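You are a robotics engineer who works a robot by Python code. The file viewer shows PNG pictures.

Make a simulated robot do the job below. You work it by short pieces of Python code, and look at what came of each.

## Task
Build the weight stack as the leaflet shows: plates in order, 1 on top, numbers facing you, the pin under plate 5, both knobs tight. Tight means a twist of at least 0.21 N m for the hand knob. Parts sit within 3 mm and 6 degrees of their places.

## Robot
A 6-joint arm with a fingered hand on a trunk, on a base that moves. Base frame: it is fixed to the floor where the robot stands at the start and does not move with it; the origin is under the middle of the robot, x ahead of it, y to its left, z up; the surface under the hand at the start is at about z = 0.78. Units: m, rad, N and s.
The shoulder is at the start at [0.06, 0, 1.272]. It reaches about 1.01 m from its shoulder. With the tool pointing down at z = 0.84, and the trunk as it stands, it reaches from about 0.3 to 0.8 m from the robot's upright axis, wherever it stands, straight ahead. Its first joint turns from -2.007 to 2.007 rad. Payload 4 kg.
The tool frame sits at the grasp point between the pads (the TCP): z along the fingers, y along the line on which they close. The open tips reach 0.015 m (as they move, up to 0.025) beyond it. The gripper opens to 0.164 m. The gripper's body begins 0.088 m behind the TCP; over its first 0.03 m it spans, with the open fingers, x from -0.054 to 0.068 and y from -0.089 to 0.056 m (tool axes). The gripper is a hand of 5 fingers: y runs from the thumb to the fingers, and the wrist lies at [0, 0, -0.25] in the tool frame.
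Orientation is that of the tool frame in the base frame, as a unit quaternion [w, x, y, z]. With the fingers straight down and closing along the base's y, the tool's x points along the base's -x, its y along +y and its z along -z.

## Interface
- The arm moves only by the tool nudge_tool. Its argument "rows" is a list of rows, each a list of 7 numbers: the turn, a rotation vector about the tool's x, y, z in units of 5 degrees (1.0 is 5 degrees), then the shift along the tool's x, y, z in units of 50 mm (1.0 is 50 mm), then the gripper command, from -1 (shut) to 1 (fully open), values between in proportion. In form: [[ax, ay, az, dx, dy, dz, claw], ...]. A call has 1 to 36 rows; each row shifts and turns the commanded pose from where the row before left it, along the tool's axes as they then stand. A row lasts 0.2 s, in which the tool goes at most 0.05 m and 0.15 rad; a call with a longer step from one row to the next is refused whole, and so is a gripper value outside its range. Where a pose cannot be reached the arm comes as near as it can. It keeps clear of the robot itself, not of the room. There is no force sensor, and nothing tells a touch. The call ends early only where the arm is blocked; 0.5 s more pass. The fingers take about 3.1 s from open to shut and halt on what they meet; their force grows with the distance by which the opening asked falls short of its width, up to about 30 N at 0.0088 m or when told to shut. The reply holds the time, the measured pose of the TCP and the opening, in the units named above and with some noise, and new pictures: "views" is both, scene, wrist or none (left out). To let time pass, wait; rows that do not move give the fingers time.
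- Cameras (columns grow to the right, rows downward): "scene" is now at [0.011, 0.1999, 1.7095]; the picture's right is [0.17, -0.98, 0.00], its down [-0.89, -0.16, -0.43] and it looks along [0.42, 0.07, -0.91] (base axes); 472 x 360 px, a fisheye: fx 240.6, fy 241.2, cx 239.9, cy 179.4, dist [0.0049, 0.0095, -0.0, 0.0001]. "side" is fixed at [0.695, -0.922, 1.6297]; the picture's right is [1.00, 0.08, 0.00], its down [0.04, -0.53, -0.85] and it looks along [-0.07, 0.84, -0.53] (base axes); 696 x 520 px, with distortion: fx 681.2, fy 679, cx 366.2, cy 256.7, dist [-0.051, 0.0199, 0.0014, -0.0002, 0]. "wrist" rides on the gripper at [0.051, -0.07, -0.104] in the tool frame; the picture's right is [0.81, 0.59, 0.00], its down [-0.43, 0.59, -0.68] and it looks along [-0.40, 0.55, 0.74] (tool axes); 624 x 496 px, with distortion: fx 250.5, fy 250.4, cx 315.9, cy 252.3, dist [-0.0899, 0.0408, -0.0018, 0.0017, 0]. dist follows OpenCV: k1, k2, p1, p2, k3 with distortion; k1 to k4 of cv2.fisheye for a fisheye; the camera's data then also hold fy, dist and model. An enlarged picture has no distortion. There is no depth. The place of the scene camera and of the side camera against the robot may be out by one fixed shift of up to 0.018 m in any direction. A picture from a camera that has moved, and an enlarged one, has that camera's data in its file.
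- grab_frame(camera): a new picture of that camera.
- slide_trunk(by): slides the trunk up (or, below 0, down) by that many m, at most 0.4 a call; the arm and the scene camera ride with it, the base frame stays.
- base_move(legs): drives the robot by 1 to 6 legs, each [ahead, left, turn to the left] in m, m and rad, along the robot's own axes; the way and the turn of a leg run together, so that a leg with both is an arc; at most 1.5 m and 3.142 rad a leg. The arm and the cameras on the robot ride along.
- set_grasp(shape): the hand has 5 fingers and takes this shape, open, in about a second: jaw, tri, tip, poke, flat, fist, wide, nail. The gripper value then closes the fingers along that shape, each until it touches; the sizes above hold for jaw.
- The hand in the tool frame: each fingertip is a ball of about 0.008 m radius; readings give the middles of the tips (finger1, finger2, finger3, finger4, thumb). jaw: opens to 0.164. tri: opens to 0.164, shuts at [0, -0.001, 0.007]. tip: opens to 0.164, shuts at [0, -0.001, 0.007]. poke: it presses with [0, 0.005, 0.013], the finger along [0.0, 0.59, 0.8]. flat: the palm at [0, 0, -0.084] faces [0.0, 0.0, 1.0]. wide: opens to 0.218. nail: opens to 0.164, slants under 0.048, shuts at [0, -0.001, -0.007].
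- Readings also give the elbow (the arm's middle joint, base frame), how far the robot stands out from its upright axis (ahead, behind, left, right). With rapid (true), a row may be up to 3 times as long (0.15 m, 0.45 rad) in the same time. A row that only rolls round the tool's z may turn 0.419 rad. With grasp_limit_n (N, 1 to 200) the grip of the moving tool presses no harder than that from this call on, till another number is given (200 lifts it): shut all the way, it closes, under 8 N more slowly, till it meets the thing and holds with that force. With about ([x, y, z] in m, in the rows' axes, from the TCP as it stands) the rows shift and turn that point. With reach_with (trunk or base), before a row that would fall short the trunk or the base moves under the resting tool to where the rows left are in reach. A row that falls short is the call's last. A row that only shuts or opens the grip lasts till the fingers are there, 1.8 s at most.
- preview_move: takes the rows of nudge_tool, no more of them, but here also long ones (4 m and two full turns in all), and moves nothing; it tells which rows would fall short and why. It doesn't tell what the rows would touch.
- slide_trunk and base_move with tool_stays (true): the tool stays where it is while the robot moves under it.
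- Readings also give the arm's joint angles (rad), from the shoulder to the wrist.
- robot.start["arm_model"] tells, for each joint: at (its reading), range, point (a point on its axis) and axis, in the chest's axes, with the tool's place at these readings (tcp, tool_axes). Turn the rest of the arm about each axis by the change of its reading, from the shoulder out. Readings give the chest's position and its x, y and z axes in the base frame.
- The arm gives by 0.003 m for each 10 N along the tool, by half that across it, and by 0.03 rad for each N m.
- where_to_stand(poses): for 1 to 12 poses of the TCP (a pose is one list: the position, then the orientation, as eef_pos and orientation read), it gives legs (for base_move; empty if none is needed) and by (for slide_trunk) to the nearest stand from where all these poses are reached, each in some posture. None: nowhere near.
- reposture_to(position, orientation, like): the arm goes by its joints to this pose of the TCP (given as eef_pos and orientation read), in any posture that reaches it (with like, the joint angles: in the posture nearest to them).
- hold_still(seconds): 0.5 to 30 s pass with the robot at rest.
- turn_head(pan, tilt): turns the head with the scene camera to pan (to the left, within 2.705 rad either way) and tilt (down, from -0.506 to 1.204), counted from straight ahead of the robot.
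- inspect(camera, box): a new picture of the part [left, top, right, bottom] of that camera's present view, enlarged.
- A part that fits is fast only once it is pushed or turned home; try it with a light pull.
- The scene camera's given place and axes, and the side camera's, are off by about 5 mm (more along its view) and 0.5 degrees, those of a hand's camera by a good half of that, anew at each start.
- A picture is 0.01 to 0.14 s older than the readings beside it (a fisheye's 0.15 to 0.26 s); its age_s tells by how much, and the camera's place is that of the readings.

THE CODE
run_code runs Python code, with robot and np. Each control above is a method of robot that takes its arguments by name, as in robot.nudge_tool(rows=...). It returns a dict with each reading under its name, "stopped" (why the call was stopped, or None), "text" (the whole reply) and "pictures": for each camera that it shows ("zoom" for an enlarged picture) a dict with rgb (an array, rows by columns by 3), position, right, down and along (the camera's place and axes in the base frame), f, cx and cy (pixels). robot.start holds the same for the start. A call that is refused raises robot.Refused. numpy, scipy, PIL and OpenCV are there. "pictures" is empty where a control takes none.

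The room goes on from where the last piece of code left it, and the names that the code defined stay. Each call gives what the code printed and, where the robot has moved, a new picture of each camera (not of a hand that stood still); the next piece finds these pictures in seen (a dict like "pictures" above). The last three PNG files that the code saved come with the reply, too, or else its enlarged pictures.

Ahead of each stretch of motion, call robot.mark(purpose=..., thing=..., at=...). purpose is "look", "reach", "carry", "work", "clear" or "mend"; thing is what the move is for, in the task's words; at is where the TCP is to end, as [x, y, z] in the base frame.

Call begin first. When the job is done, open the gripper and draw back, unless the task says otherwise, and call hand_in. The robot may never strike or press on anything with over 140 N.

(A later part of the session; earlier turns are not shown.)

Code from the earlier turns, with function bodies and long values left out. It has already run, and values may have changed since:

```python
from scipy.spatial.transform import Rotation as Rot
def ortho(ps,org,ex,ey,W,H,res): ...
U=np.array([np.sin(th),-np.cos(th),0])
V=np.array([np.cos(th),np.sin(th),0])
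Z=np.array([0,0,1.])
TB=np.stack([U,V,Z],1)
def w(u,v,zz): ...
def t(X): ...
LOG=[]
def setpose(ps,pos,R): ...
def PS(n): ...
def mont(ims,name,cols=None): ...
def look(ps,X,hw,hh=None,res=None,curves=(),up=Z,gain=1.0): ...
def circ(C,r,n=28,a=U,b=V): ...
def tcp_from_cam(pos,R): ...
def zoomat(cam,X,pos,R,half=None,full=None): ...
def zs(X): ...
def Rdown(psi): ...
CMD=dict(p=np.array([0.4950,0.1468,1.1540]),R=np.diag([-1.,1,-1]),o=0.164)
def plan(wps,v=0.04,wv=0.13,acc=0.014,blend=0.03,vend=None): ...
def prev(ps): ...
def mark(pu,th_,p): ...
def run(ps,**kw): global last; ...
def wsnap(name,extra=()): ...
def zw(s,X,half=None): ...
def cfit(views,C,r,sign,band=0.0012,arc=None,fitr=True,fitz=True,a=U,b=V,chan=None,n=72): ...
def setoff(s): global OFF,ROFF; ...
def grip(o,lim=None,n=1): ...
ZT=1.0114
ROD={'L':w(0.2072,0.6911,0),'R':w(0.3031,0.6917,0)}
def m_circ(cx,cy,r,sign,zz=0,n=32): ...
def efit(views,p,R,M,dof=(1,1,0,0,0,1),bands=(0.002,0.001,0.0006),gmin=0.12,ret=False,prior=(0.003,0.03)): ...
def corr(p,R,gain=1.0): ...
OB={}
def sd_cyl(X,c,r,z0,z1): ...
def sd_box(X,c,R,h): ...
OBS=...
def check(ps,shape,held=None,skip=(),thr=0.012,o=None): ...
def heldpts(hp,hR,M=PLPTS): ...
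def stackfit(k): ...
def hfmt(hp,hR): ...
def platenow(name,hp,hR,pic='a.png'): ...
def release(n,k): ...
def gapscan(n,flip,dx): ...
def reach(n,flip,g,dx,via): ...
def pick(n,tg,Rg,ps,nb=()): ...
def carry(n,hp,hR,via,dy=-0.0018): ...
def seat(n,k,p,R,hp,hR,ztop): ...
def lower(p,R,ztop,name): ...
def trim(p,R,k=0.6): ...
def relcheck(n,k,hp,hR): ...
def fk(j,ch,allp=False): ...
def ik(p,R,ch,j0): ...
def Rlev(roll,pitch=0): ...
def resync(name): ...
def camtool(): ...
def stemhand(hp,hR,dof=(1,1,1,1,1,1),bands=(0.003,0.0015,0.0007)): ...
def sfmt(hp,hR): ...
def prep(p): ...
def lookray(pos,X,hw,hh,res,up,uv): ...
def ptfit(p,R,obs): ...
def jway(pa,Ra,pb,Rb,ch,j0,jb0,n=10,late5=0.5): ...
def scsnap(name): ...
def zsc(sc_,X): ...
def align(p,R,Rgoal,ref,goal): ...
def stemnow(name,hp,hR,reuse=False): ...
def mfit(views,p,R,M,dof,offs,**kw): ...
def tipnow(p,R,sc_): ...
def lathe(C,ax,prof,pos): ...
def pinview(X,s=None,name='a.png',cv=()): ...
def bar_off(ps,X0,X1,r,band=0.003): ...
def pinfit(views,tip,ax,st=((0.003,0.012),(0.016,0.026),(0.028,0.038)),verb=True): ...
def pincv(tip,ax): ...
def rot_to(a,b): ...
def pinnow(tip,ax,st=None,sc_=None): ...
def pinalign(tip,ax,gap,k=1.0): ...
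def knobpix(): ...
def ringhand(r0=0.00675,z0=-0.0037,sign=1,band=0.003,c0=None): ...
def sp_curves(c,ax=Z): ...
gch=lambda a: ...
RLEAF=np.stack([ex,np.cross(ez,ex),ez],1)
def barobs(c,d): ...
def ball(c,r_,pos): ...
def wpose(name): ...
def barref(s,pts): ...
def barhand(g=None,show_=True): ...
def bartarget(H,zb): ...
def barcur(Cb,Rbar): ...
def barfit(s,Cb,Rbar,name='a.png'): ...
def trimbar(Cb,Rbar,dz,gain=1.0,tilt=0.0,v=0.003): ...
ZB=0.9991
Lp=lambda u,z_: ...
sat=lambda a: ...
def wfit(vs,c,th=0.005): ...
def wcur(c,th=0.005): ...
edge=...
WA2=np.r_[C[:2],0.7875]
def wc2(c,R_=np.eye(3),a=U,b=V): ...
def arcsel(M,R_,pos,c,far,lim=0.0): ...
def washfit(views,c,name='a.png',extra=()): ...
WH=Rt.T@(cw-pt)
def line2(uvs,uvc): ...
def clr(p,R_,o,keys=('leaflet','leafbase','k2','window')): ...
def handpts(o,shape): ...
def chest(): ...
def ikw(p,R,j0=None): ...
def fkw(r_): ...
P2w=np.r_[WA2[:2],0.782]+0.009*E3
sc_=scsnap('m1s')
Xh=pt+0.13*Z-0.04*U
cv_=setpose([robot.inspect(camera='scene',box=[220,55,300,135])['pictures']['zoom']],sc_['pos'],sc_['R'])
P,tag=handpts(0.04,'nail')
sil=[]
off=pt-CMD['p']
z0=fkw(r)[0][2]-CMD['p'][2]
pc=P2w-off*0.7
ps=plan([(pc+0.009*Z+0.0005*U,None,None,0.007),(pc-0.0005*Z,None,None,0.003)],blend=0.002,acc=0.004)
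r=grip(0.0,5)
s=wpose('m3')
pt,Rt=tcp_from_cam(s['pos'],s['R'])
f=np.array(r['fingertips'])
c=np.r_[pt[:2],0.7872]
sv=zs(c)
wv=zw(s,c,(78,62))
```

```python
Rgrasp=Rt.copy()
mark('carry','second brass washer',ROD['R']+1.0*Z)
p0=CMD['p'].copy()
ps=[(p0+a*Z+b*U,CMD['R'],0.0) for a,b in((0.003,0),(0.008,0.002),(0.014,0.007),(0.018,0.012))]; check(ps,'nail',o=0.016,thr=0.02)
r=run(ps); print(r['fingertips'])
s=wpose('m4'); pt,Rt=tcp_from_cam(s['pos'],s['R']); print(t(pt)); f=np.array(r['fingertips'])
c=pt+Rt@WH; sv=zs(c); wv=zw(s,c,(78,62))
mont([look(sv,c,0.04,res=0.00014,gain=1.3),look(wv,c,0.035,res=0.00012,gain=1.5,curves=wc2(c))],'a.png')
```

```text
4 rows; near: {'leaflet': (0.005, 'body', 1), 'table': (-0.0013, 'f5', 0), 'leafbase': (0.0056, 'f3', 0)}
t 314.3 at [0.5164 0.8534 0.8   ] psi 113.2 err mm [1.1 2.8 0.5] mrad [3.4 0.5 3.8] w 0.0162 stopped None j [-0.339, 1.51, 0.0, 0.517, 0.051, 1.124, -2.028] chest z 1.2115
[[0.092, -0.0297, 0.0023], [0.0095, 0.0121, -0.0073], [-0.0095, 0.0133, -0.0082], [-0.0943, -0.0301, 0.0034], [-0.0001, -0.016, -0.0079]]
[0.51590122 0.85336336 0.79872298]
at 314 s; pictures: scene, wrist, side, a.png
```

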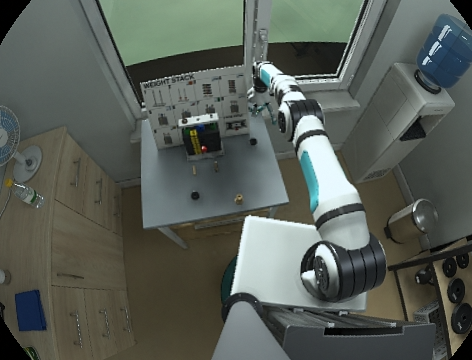

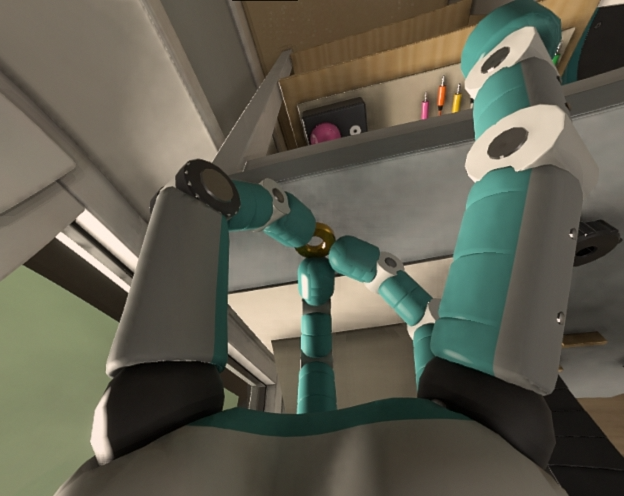

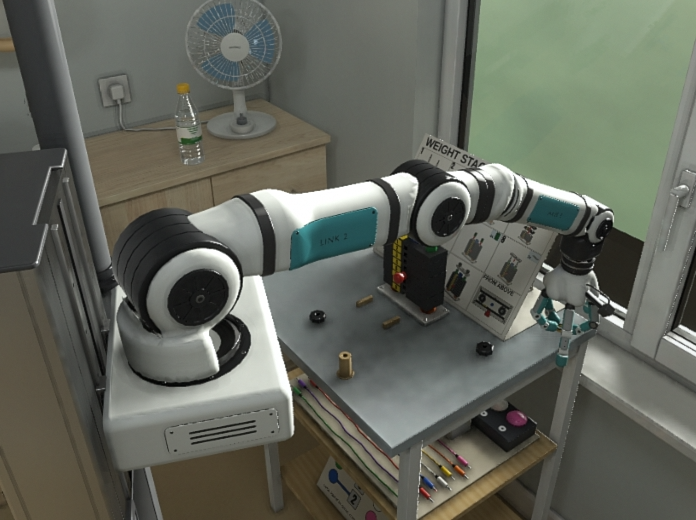

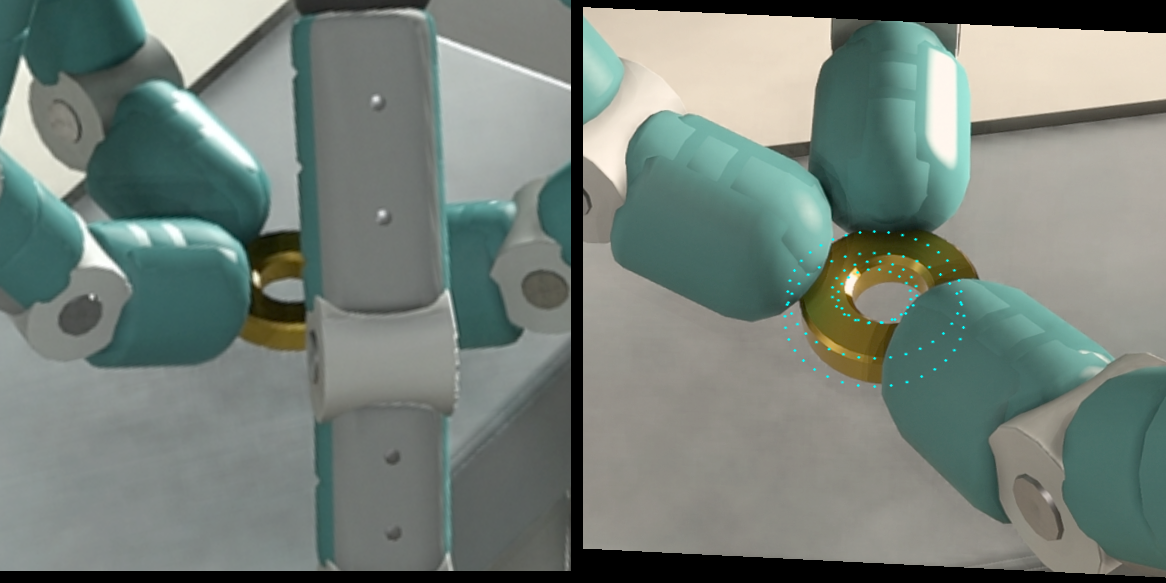

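```python
def wmodel(R_,pos,c):
    return np.vstack([arcsel(m_circ(0,0,0.0051,0,n=64),R_,pos,c,False,0.1),arcsel(m_circ(0,0,0.0044,0,zz=-0.0040,n=64),R_,pos,c,True,0.5),arcsel(m_circ(0,0,0.011,0,zz=-0.0042,n=128),R_,pos,c,False,-0.1),arcsel(m_circ(0,0,0.0104,0,zz=0,n=128),R_,pos,c,True,0.3),arcsel(m_circ(0,0,0.0044,0,zz=-0.0007,n=64),R_,pos,c,True,0.3),arcsel(m_circ(0,0,0.0103,0,zz=0,n=128),R_,pos,c,False,0.2)])
def wc3(c,R_): 
    a,b,n=R_.T; return [circ(c,0.0051,20,a,b),circ(c-0.004*n,0.0044,20,a,b),circ(c,0.0103,36,a,b),circ(c-0.0042*n,0.011,36,a,b)]
# the camera's pose is only known roughly here: work in the tool frame with the wrist view alone
full=robot.grab_frame(camera='wrist')['pictures']['wrist']; vt=zoomat('wrist',WH,*camtool(),None,full)
Rf=np.diag([1.,-1,-1])
def tiltR(ax,ay): return Rot.from_rotvec([ax,ay,0]).as_matrix()@Rf
best=[]
for ax in(-0.1,0,0.1):
  for ay in(-0.1,0,0.1):
    R_=tiltR(ax,ay); c0=np.array([-0.0012,0.0003,-0.0044])
    try:
        a,B,e=efit([vt],c0,R_,wmodel(R_,vt[0]['position'],c0),dof=(1,1,0,1,1,0),bands=(0.0006,0.0004,0.0003),prior=(0.003,0.3),gmin=0.08); best.append((e[0]/(1+e[1]/0.05),a,B,e)); print(ax,ay,np.round(1000*a,2),np.round(B[:,2],3),e)
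    except Exception as ex_: print(ex_)
_,a,B,e=max(best,key=lambda x:x[0])
print('level would be',np.round(Rgrasp.T@Z,3))
mont([look(vt,a,0.016,up=-Z,gain=1.6,res=0.00005,curves=cu) for cu in((),wc3(a,B))],'a.png')
```

```text
-0.1 -0.1 [-1.36  0.39 -4.42] [ 0.059  0.02  -0.998] (134, 0.037)
-0.1 0 [-1.36  0.4  -4.41] [ 0.06   0.02  -0.998] (136, 0.039)
-0.1 0.1 [-1.37  0.42 -4.39] [ 0.06   0.021 -0.998] (136, 0.039)
0 -0.1 [-1.36  0.4  -4.42] [ 0.06   0.021 -0.998] (136, 0.038)
0 0 [-1.36  0.42 -4.4 ] [ 0.06   0.021 -0.998] (136, 0.036)
0 0.1 [-1.37  0.43 -4.38] [ 0.061  0.021 -0.998] (138, 0.04)
0.1 -0.1 [-1.36  0.4  -4.41] [ 0.059  0.021 -0.998] (136, 0.038)
0.1 0 [-1.37  0.42 -4.4 ] [ 0.06   0.022 -0.998] (136, 0.038)
0.1 0.1 [-1.11  0.23 -4.42] [-0.034  0.117 -0.993] (50, 0.065)
level would be [-0.008  0.044 -0.999]
at 314 s; pictures: a.png
```

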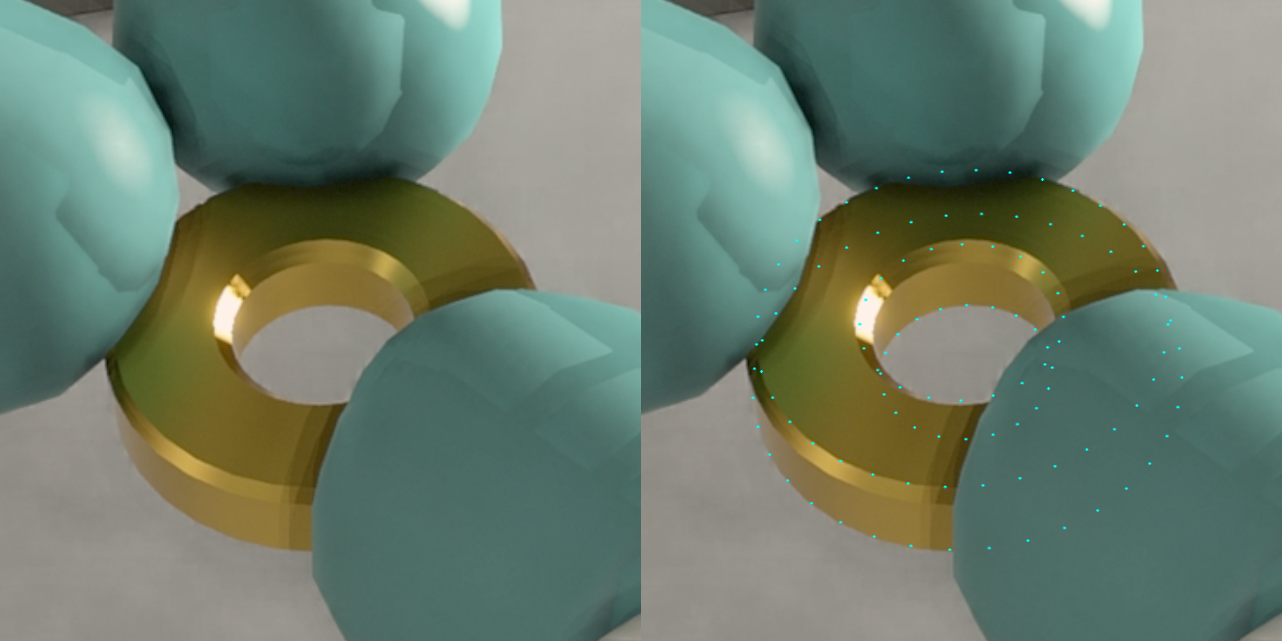

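```python
WH2=a.copy(); WN2=B[:,2].copy()
R0_=Rdown(145); n=R0_@WN2; rv=np.cross(n,Z); Rw=Rot.from_rotvec(0.8*rv).as_matrix()@R0_
ph=ROD['R']+(ZT+0.0065+0.0047)*Z-Rw@WH2
p0=CMD['p'].copy()
ps=plan([(w(0.533,0.845,0.835),None,None,0.02),(w(0.535,0.775,0.93),None,None,0.03),(w(0.47,0.70,1.045),Rdown(135),None,0.035),(ph+0.024*Z,Rw,None,0.03),(ph,Rw,None,0.01)],blend=0.025,acc=0.01)
print(prev(ps)); o=check(ps,'nail',o=0.016,thr=0.025); print(np.round(ikw(ph,Rw)[0],2))
if o['leaflet'][0]>0.008:
    r=run(ps); print(r['fingertips'])
    s=wsnap('m5'); setoff(s); pt,Rt=tcp_from_cam(s['pos'],s['R'])
    c=pt+Rt@WH2; sv=zs(c); wv=zw(s,c); Bw=Rt@B
    print(np.round(1000*t(c-ROD['R']),2),np.round(t(Bw[:,2]),3))
    mont([look(v_,c-0.004*Z,0.02,gain=1.4,curves=cu) for cu in((),wc3(c,Bw)+[circ(ROD['R']+ZT*Z,0.003,12),circ(ROD['R']+ZB*Z,0.004,16)]) for v_ in(sv,wv)],'a.png',2)
```

```text
every row is in reach
fingertips at the last pose, as now bent (base frame): [[0.763, 0.136, 1.019], [0.712, 0.215, 1.026], [0.709, 0.233, 1.026], [0.742, 0.321, 1.01], [0.739, 0.227, 1.026]]
21 rows; near: {'leaflet': (0.0042, 'f3', 4), 'table': (0.0177, 'f5', 0), 'rodR': (0.0102, 'f3', 20), 'bar': (0.0184, 'f5', 20)}
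[-0.72  0.7   0.    1.44 -0.02  1.05 -2.17]
at 314 s; pictures: scene, wrist, side
```

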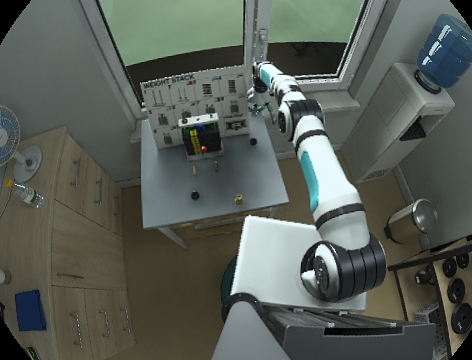

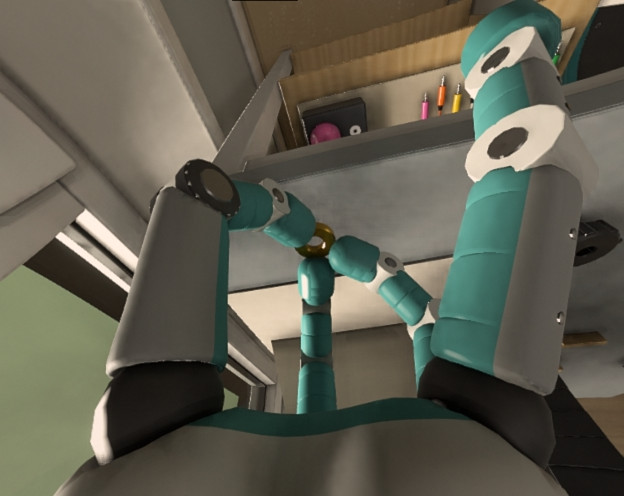

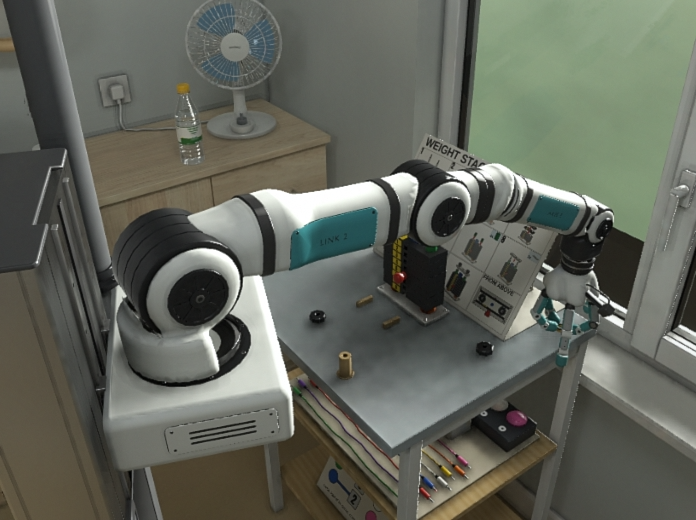

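```python
ps=plan([(w(0.543,0.845,0.835),None,None,0.02),(w(0.547,0.775,0.93),None,None,0.03),(w(0.47,0.70,1.045),Rdown(135),None,0.035),(ph+0.024*Z,Rw,None,0.03),(ph,Rw,None,0.01)],blend=0.025,acc=0.01)
o=check(ps,'nail',o=0.016,thr=0.025)
if o['leaflet'][0]>0.008:
    r=run(ps); print(r['fingertips'])
    s=wsnap('m5'); setoff(s); pt,Rt=tcp_from_cam(s['pos'],s['R'])
    c=pt+Rt@WH2; sv=zs(c); wv=zw(s,c); Bw=Rt@B
    print(np.round(1000*t(c-ROD['R']),2),np.round(t(Bw[:,2]),3))
    mont([look(v_,c-0.004*Z,0.02,gain=1.4,curves=cu) for cu in((),wc3(c,Bw)+[circ(ROD['R']+ZT*Z,0.003,12),circ(ROD['R']+ZB*Z,0.004,16)]) for v_ in(sv,wv)],'a.png',2)
```

```text
21 rows; near: {'leaflet': (0.0111, 'body', 0), 'table': (0.0175, 'f5', 0), 'rodR': (0.0102, 'f3', 20), 'bar': (0.0184, 'f5', 20)}
t 318.9 at [0.3057 0.6925 1.0192] psi 144.9 err mm [1.1 1.4 0.9] mrad [ 2.7  0.8 -0.6] w 0.0154 stopped None j [-0.709, 0.698, 0.0, 1.449, -0.016, 1.04, -2.18] chest z 1.2124
[[0.092, -0.0297, 0.0023], [0.0095, 0.0121, -0.0073], [-0.0108, 0.0117, -0.0084], [-0.0943, -0.0301, 0.0034], [-0.0001, -0.016, -0.0079]]
m5 n 21 res 0.04 tcp [0.3059 0.6922 1.0188] -cmd mm [1.26 1.14 0.51] mrad [ 2.8  0.5 -1.6]
OFF [1.26 1.14 0.51] [ 2.8  0.5 -1.6]
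[   1.27    1.13 1023.12] [ 0.008 -0.013  1.   ]
at 319 s; pictures: scene, wrist, side, a.png
```

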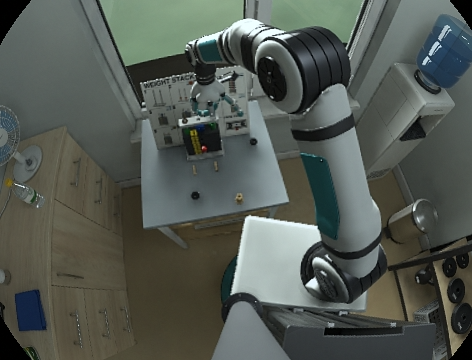

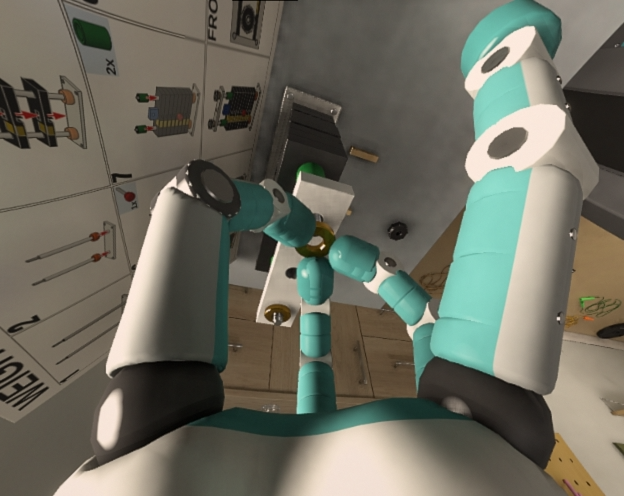

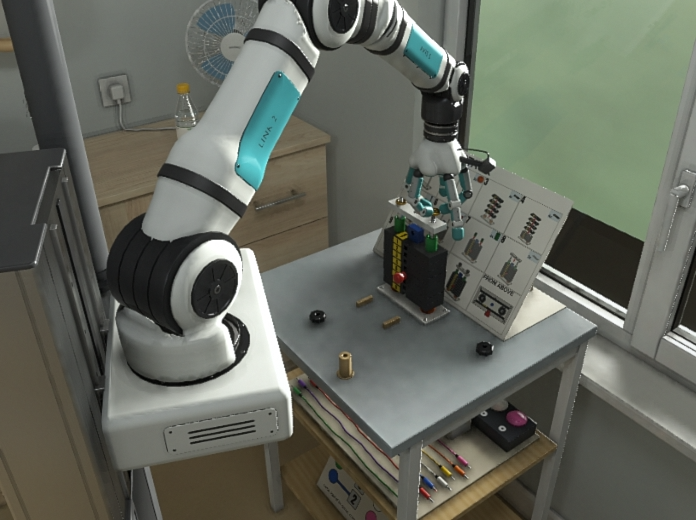

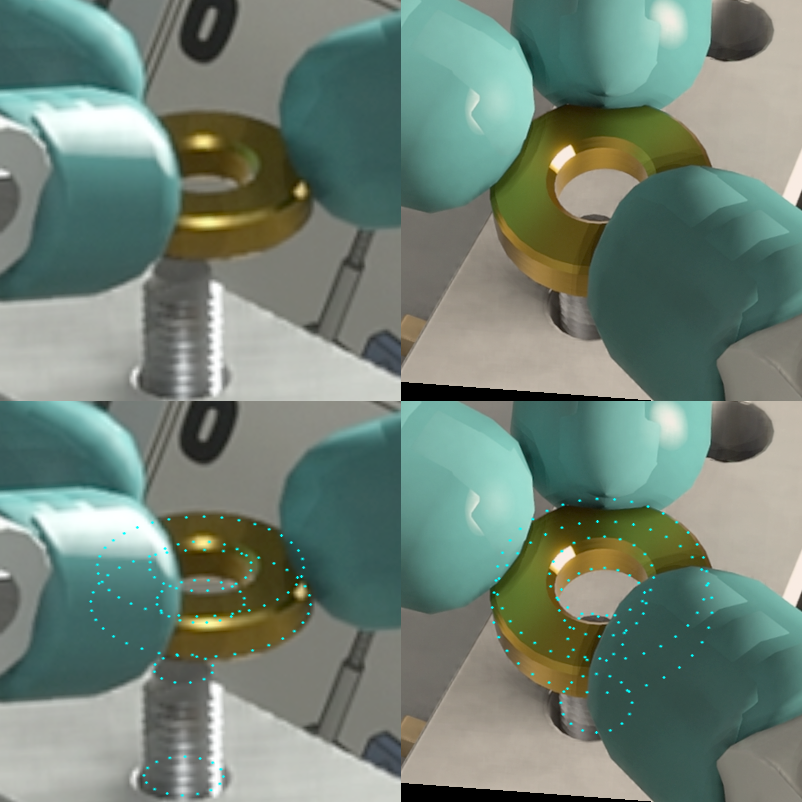

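```python
p1=CMD['p']-0.001*U-0.0008*V
r=run(plan([(p1-0.0052*Z,None,None,0.003)],acc=0.003))
def wash2(name,rod):
    global s,pt,Rt,WH2,B
    s=wsnap(name); setoff(s); pt,Rt=tcp_from_cam(s['pos'],s['R'])
    c=pt+Rt@WH2; sv=zs(c); wv=zw(s,c); Bw=Rt@B
    a_,B_,e=efit([wv],c,Bw,wmodel(Bw,s['pos'],c),dof=(1,1,0,1,1,0),bands=(0.0006,0.0004,0.0003),prior=(0.003,0.3),gmin=0.08)
    print(np.round(1000*t(c-rod),2),'fit',np.round(1000*t(a_-rod),2),np.round(t(B_[:,2]),3),e)
    WH2=Rt.T@(a_-pt); B=Rt.T@B_
    mont([look(v_,a_-0.004*Z,0.02,gain=1.4,curves=cu) for cu in((),wc3(a_,B_)+[circ(rod+ZT*Z,0.003,12),circ(rod+ZB*Z,0.004,16)]) for v_ in(sv,wv)],'a.png',2)
    return a_
cw=wash2('m6',ROD['R'])
```

```text
t 320.0 at [0.3061 0.6912 1.013 ] psi 144.9 err mm [ 2.5  0.9 -0.1] mrad [ 2.7  0.8 -0.6] w 0.0154 stopped None j [-0.71, 0.702, 0.0, 1.456, -0.016, 1.028, -2.178] chest z 1.2124
m6 n 18 res 0.04 tcp [0.3055 0.6908 1.0132] -cmd mm [1.87 0.48 0.1 ] mrad [ 3.1  0.6 -1.7]
OFF [1.87 0.48 0.1 ] [ 3.1  0.6 -1.7]
[ 8.70000e-01 -3.30000e-01  1.01751e+03] fit [ 1.3000e+00 -3.2000e-01  1.0175e+03] [ 0.049 -0.047  0.998] (125, 0.034)
at 320 s; pictures: scene, wrist, side, a.png
```

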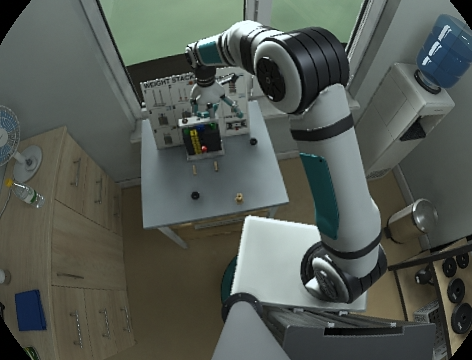

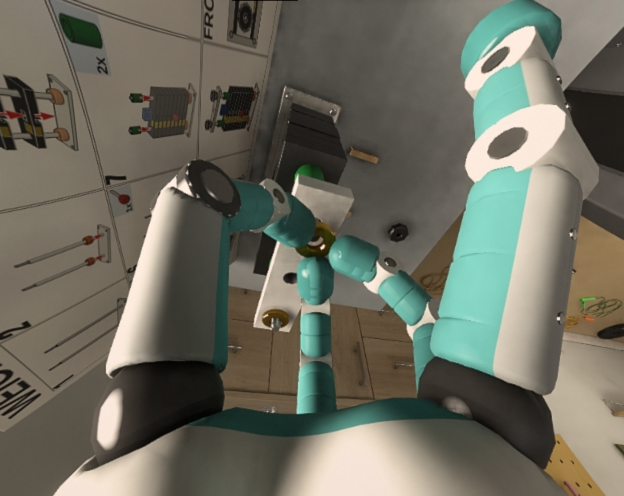

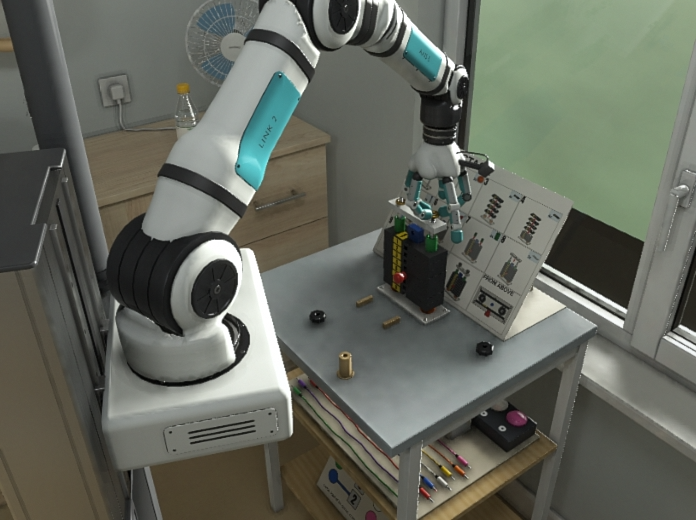

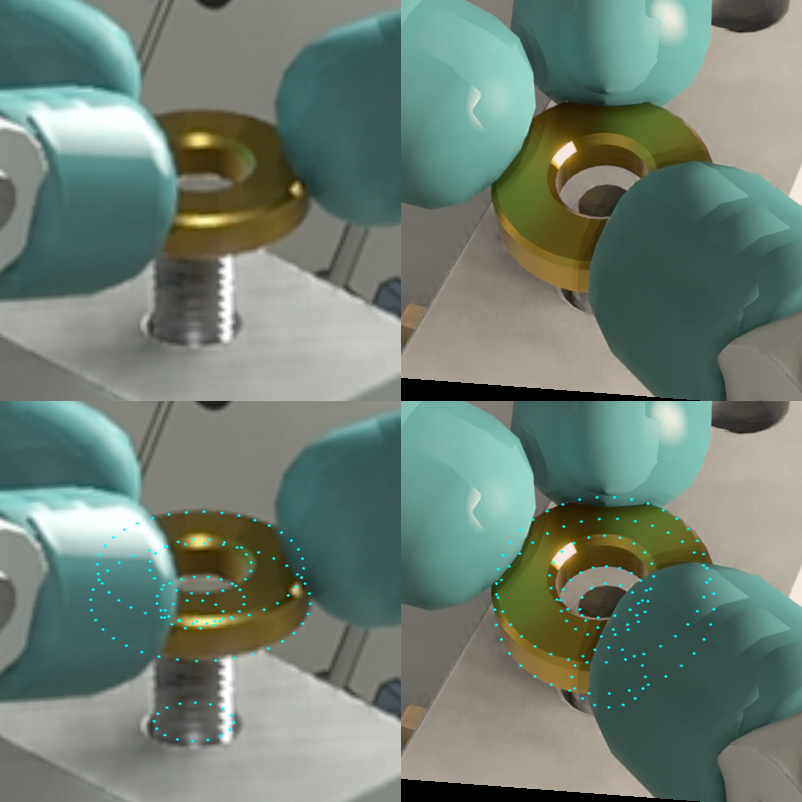

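```python
p1=CMD['p']-0.0009*U+0.0002*V
r=run([(p1-k*Z,CMD['R'],0.0) for k in(0.0,0.0005,0.0015,0.003,0.005)])
cw=wash2('m7',ROD['R'])
```

```text
t 321.2 at [0.3055 0.6908 1.0075] psi 144.9 err mm [ 2.8  0.4 -0.6] mrad [ 2.7  0.8 -0.6] w 0.0154 stopped None j [-0.712, 0.712, 0.0, 1.454, -0.016, 1.021, -2.176] chest z 1.2124
m7 n 17 res 0.04 tcp [0.3043 0.6911 1.008 ] -cmd mm [ 1.66  0.57 -0.03] mrad [ 2.6  0.4 -2. ]
OFF [ 1.66  0.57 -0.03] [ 2.6  0.4 -2. ]
[ 2.00000e-01 -2.00000e-02  1.01237e+03] fit [ 1.80000e-01 -5.00000e-02  1.01237e+03] [ 0.049 -0.043  0.998] (110, 0.026)
at 321 s; pictures: scene, wrist, side, a.png
```

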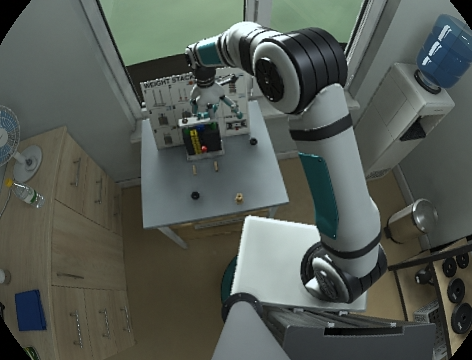

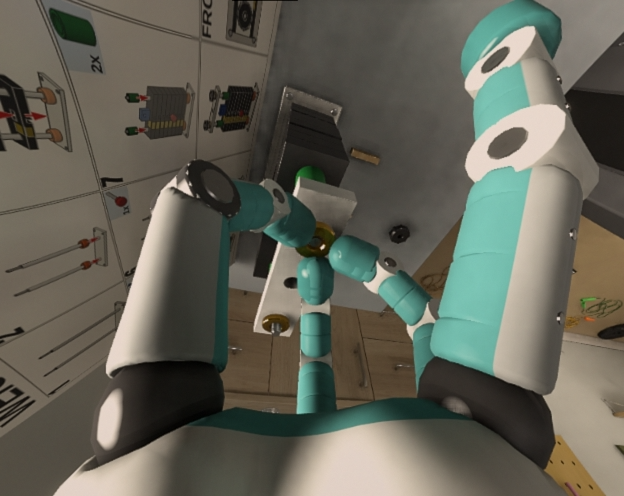

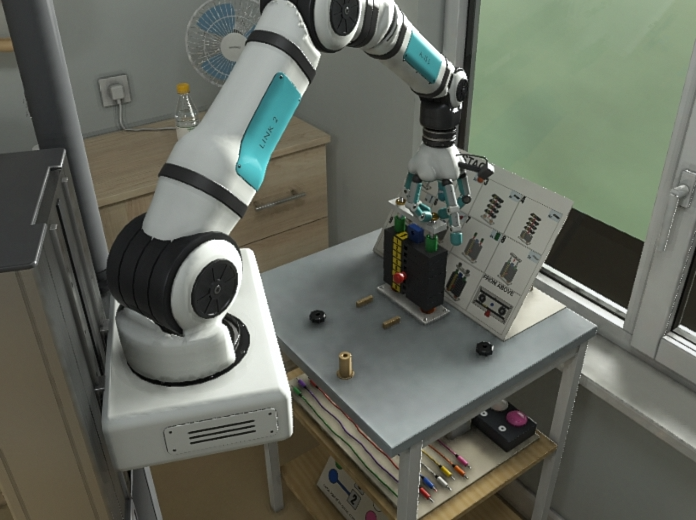

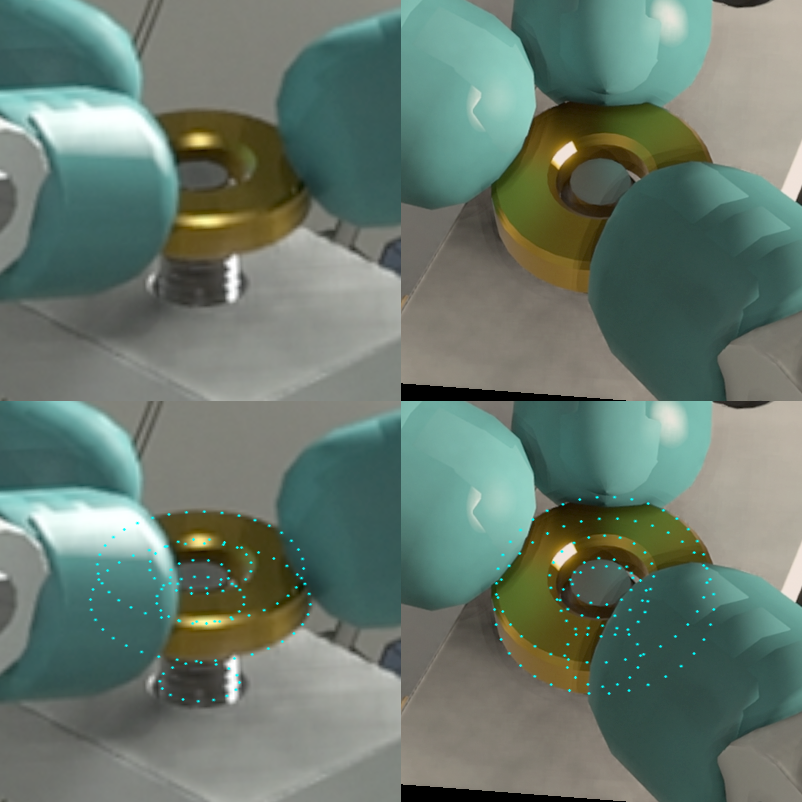

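```python
p1=CMD['p'].copy()
r=run([(p1-k*Z,CMD['R'],0.0) for k in(0.002,0.0045,0.0062,0.007)])
mark('clear','second brass washer',p1+0.04*Z)
r=grip(0.032,200)
s=wsnap('m8'); setoff(s); pt,Rt=tcp_from_cam(s['pos'],s['R'])
c=ROD['R']+(ZB+0.0047)*Z; sv=zs(c); wv=zw(s,c)
cw=washfit([sv,wv],c,extra=[circ(ROD['R']+ZT*Z,0.003,12)])
print(np.round(1000*t(cw-ROD['R']),2))
sc_=scsnap('m8s'); KV={}
for k in('k1','k2'):
    print(k,np.round(t(OB[k]),4)); KV[k]=dict(side=zs(OB[k]),sc=zsc(sc_,OB[k]))
KV['k1']['w']=zw(s,OB['k1']); 
mont([look(v_,OB[k]-0.005*Z,0.03,gain=1.8) for k in KV for v_ in KV[k].values()],'b.png',3)
```

```text
t 322.3 at [0.304  0.6912 1.0004] psi 144.9 err mm [ 1.3  0.7 -0.7] mrad [ 2.7  0.8 -0.6] w 0.0154 stopped None j [-0.712, 0.721, 0.0, 1.457, -0.016, 1.007, -2.176] chest z 1.2124
t 323.8 at [0.304  0.6909 1.0009] psi 144.9 err mm [ 1.3  0.5 -0.2] mrad [ 2.7  0.8 -0.6] w 0.0322 stopped None j [-0.712, 0.719, 0.0, 1.457, -0.016, 1.007, -2.176] chest z 1.2124
[[0.111, -0.0368, -0.0092], [0.0131, 0.0198, -0.0076], [-0.0137, 0.0194, -0.0064], [-0.1125, -0.0358, -0.0103], [0.0001, -0.0236, -0.0078]]
m8 n 16 res 0.03 tcp [0.3047 0.6909 1.0013] -cmd mm [2.03 0.46 0.26] mrad [ 3.3  1.  -1.8]
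OFF [2.03 0.46 0.26] [ 3.3  1.  -1.8]
n [75, 90] res 0.049
[7.20000e-01 3.00000e-01 1.00406e+03]
m8s 27 6.357642097996048e-05
k1 [0.1927 0.4949 0.7975]
k2 [0.4652 0.6952 0.7986]
at 324 s; pictures: scene, wrist, side, a.png, b.png
```

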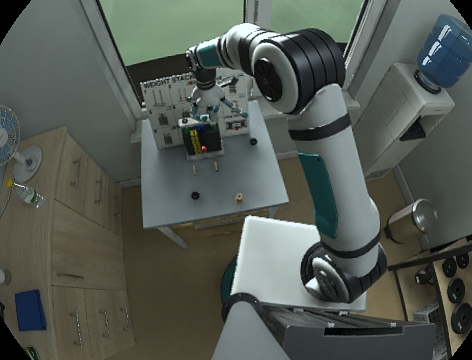

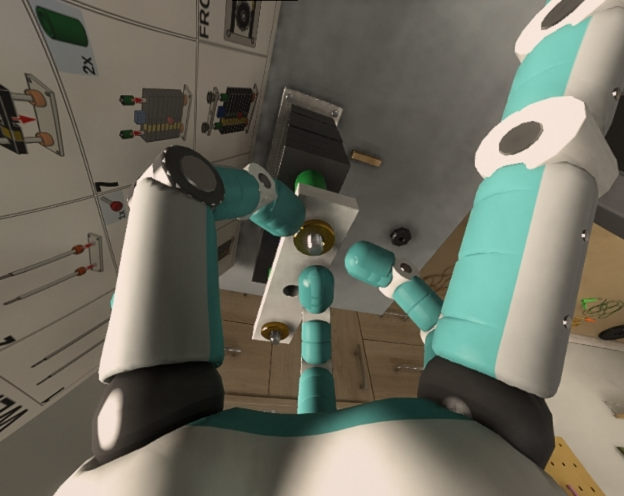

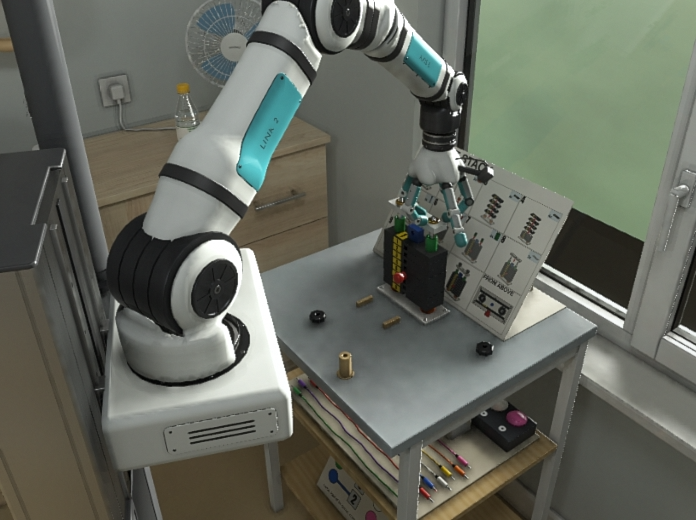

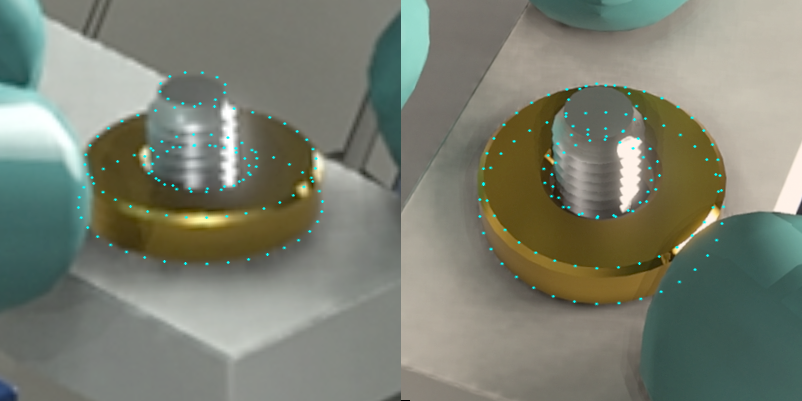

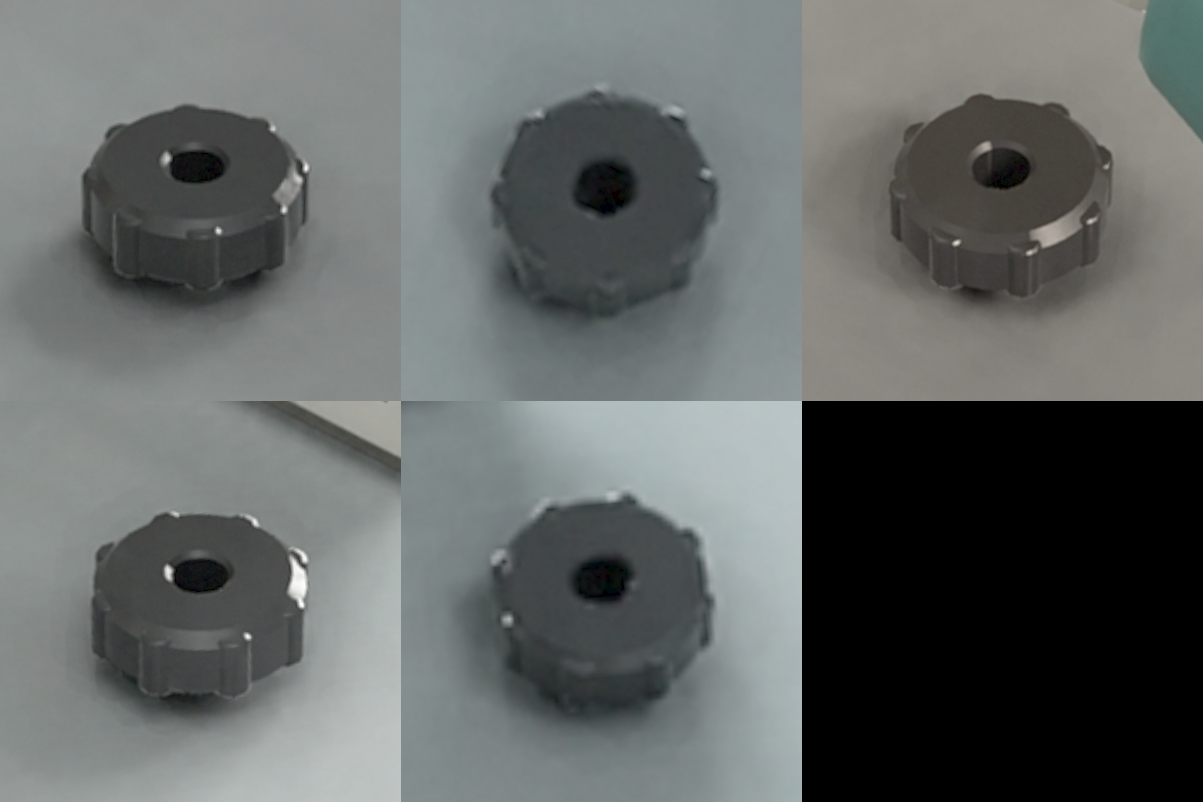

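```python
ps_=[]
for nm in('m5','m6','m7','n4','n5','n7','g1','g2','g5','m0'): 
    try: ps_.append((nm,PS(nm)))
    except Exception as e: print(nm,e)
O=Lp(0.14,0.87); ims=[]
for nm,p_ in ps_:
    if nm in('m5','n4','g1','m0'):
        ims.append(np.clip(255*(ortho(p_,O,RLEAF[:,0],-RLEAF[:,2],1100,320,0.0003)/255.)**(1/1.5),0,255).astype(np.uint8))
mont(ims,'a.png',1)
for k in('k1','k2'):
    vs=[KV[k]['side'],KV[k]['sc']]+([KV[k]['w']] if 'w' in KV[k] else [])
    C,rr,e=cfit(vs,OB[k],0.004,1,band=0.0012); C,rr,e=cfit(vs,C,rr,1,band=0.0007); print(k,np.round(t(C),4),rr,e); KV[k]['c']=C
def kcur(c,R_=TB):
    a,b,n=R_.T
    return [circ(c,0.0049,16,a,b),circ(c,0.0143,40,a,b),circ(c-0.0017*n,0.016,40,a,b),circ(c-0.011*n,0.016,40,a,b),circ(c-0.016*n,0.008,24,a,b)]
mont([look(KV[k][v_],OB[k]-0.005*Z,0.025,gain=1.8,curves=kcur(np.r_[KV[k]['c'][:2],0.7985])) for k,v_ in(('k1','side'),('k1','w'),('k2','side'))],'b.png',3)
```

```text
k1 [0.1926 0.4943 0.7988] 0.0043432505096482315 0.12991794646983684
k2 [0.4652 0.6953 0.7986] 0.004316131857661305 0.15453519445496333
at 324 s; pictures: a.png, b.png
```

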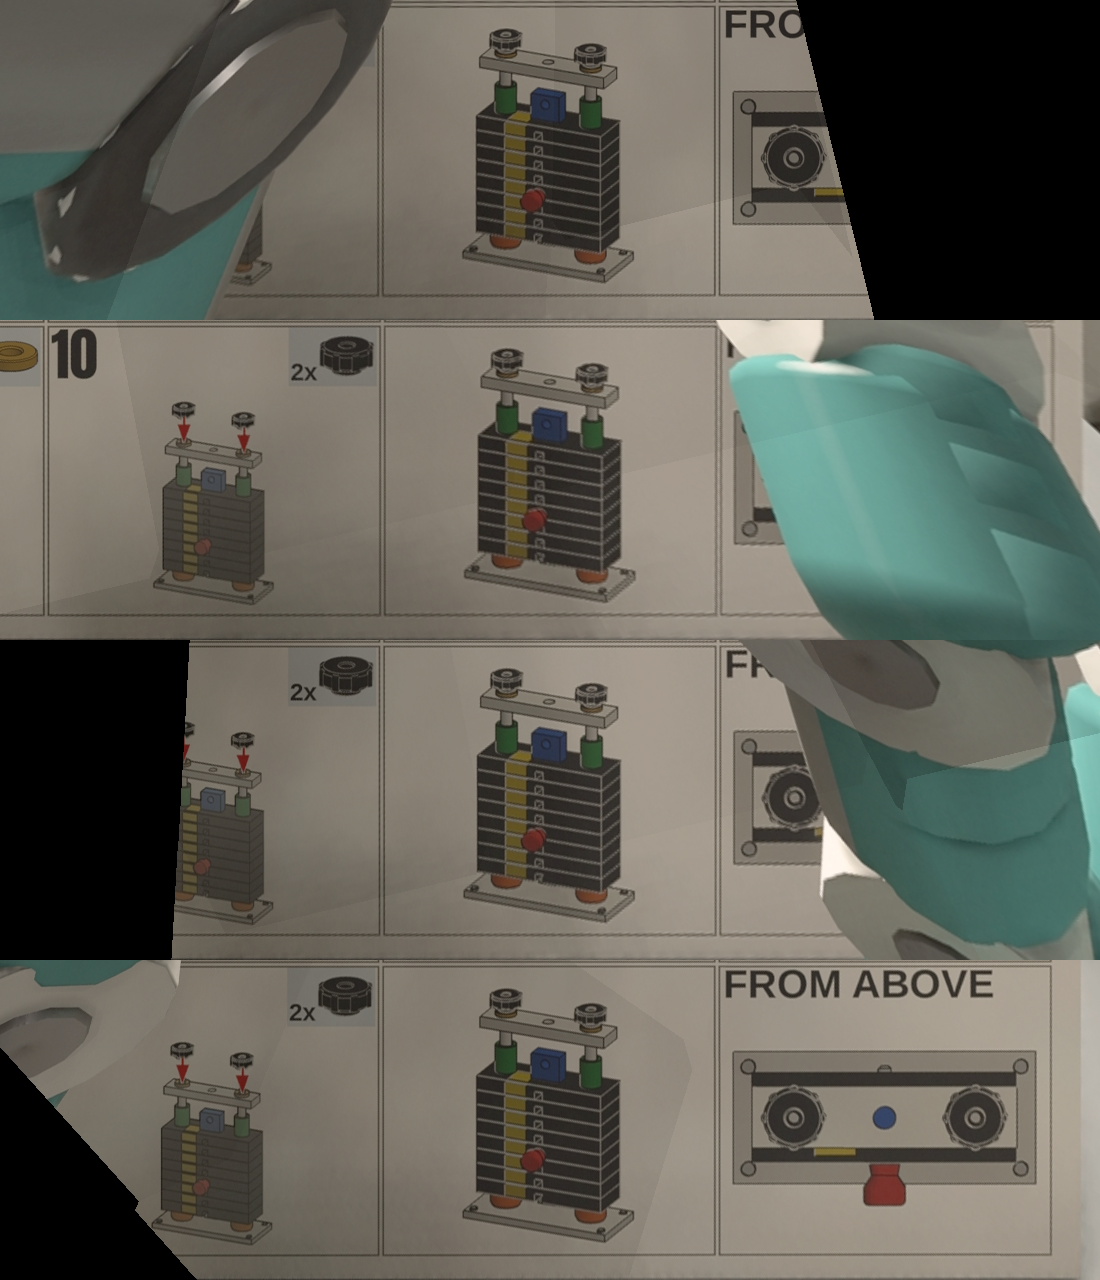

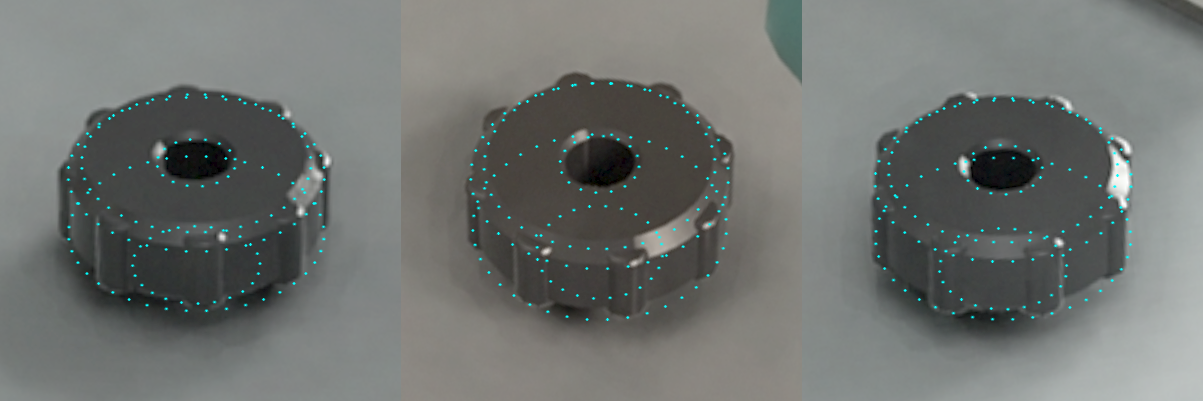

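```python
K2=np.r_[KV['k2']['c'][:2],0.7995]; K1=np.r_[KV['k1']['c'][:2],0.7995]
OBS['waR']=lambda X:np.hypot(np.maximum(np.linalg.norm(X[:,:2]-ROD['R'][:2],axis=1)-0.011,0),np.maximum(abs(X[:,2]-1.0015)-0.0025,0))
p0=CMD['p'].copy(); Rk=Rdown(150)
ps=plan([(p0+0.022*Z,None,0.036,0.018),(p0+0.045*Z+0.03*U-0.008*V,Rk,0.06)],blend=0.012); check(ps,'nail'); run(ps)
pg=K2-0.002*Z
mark('reach','hand knob',pg)
last=robot.set_grasp(shape='jaw'); LOG.append(last); CMD['o']=0.164
off=w(0.0015,0.001,0.0)
ps=plan([(w(0.455,0.665,1.035),Rk,0.13),(pg+0.12*Z-0.012*V,Rk,0.085),(pg+0.024*Z-off,Rk,0.052,0.018)],blend=0.03)
print(prev(ps)); o=check(ps,'jaw',thr=0.025)
if min(v[0] for v in o.values())>0.005:
    r=run(ps); print(r['fingertips'])
    s=wpose('k0'); pt,Rt=tcp_from_cam(s['pos'],s['R']); wv=zw(s,K2)
    C,rr,e=cfit([wv],K2-0.0008*Z,0.0043,1,band=0.002,fitr=False,fitz=False); C,rr,e=cfit([wv],C,0.0043,1,band=0.0007,fitr=False,fitz=False)
    print('tcp',np.round(t(pt),4),'knob',np.round(t(C),4),e,'knob-tcp',np.round(1000*t(C-pt),2))
    mont([look(wv,K2-0.005*Z,0.025,gain=1.8,curves=cu) for cu in((),kcur(C+0.0008*Z))],'a.png')
```

```text
4 rows; near: {'bar': (0.0043, 'f3', 0), 'waR': (0.0071, 'f5', 0)}
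t 325.1 at [0.3352 0.6838 1.0454] psi 149.9 err mm [ 2.5  1.3 -0.7] mrad [ 3.9  0.7 -1.3] w 0.0548 stopped None j [-0.661, 0.583, 0.0, 1.564, 0.0, 0.986, -2.321] chest z 1.2124
every row is in reach
fingertips at the last pose, as now bent (base frame): [[0.875, 0.029, 0.814], [0.77, 0.042, 0.814], [0.749, 0.145, 0.814], [0.841, 0.196, 0.815], [0.92, 0.125, 0.815]]
14 rows; near: {'k2': (0.0145, 'f5', 13)}
t 329.4 at [0.4657 0.6945 0.8209] psi 149.9 err mm [ 1.9  0.2 -0.6] mrad [ 3.9  0.7 -1.3] w 0.0504 stopped None j [-0.44, 0.962, 0.0, 1.569, 0.0, 0.604, -2.543] chest z 1.2115
[[0.0306, -0.0101, 0.0073], [0.0192, 0.0253, 0.006], [-0.0188, 0.0267, 0.0056], [-0.0326, -0.0096, 0.0062], [0.0, -0.0328, 0.0063]]
tcp [0.4637 0.6957 0.8209] knob [0.4652 0.6954 0.7987] 0.06564235867283089 knob-tcp [  1.49  -0.3  -22.23]
at 329 s; pictures: scene, wrist, side, a.png
```

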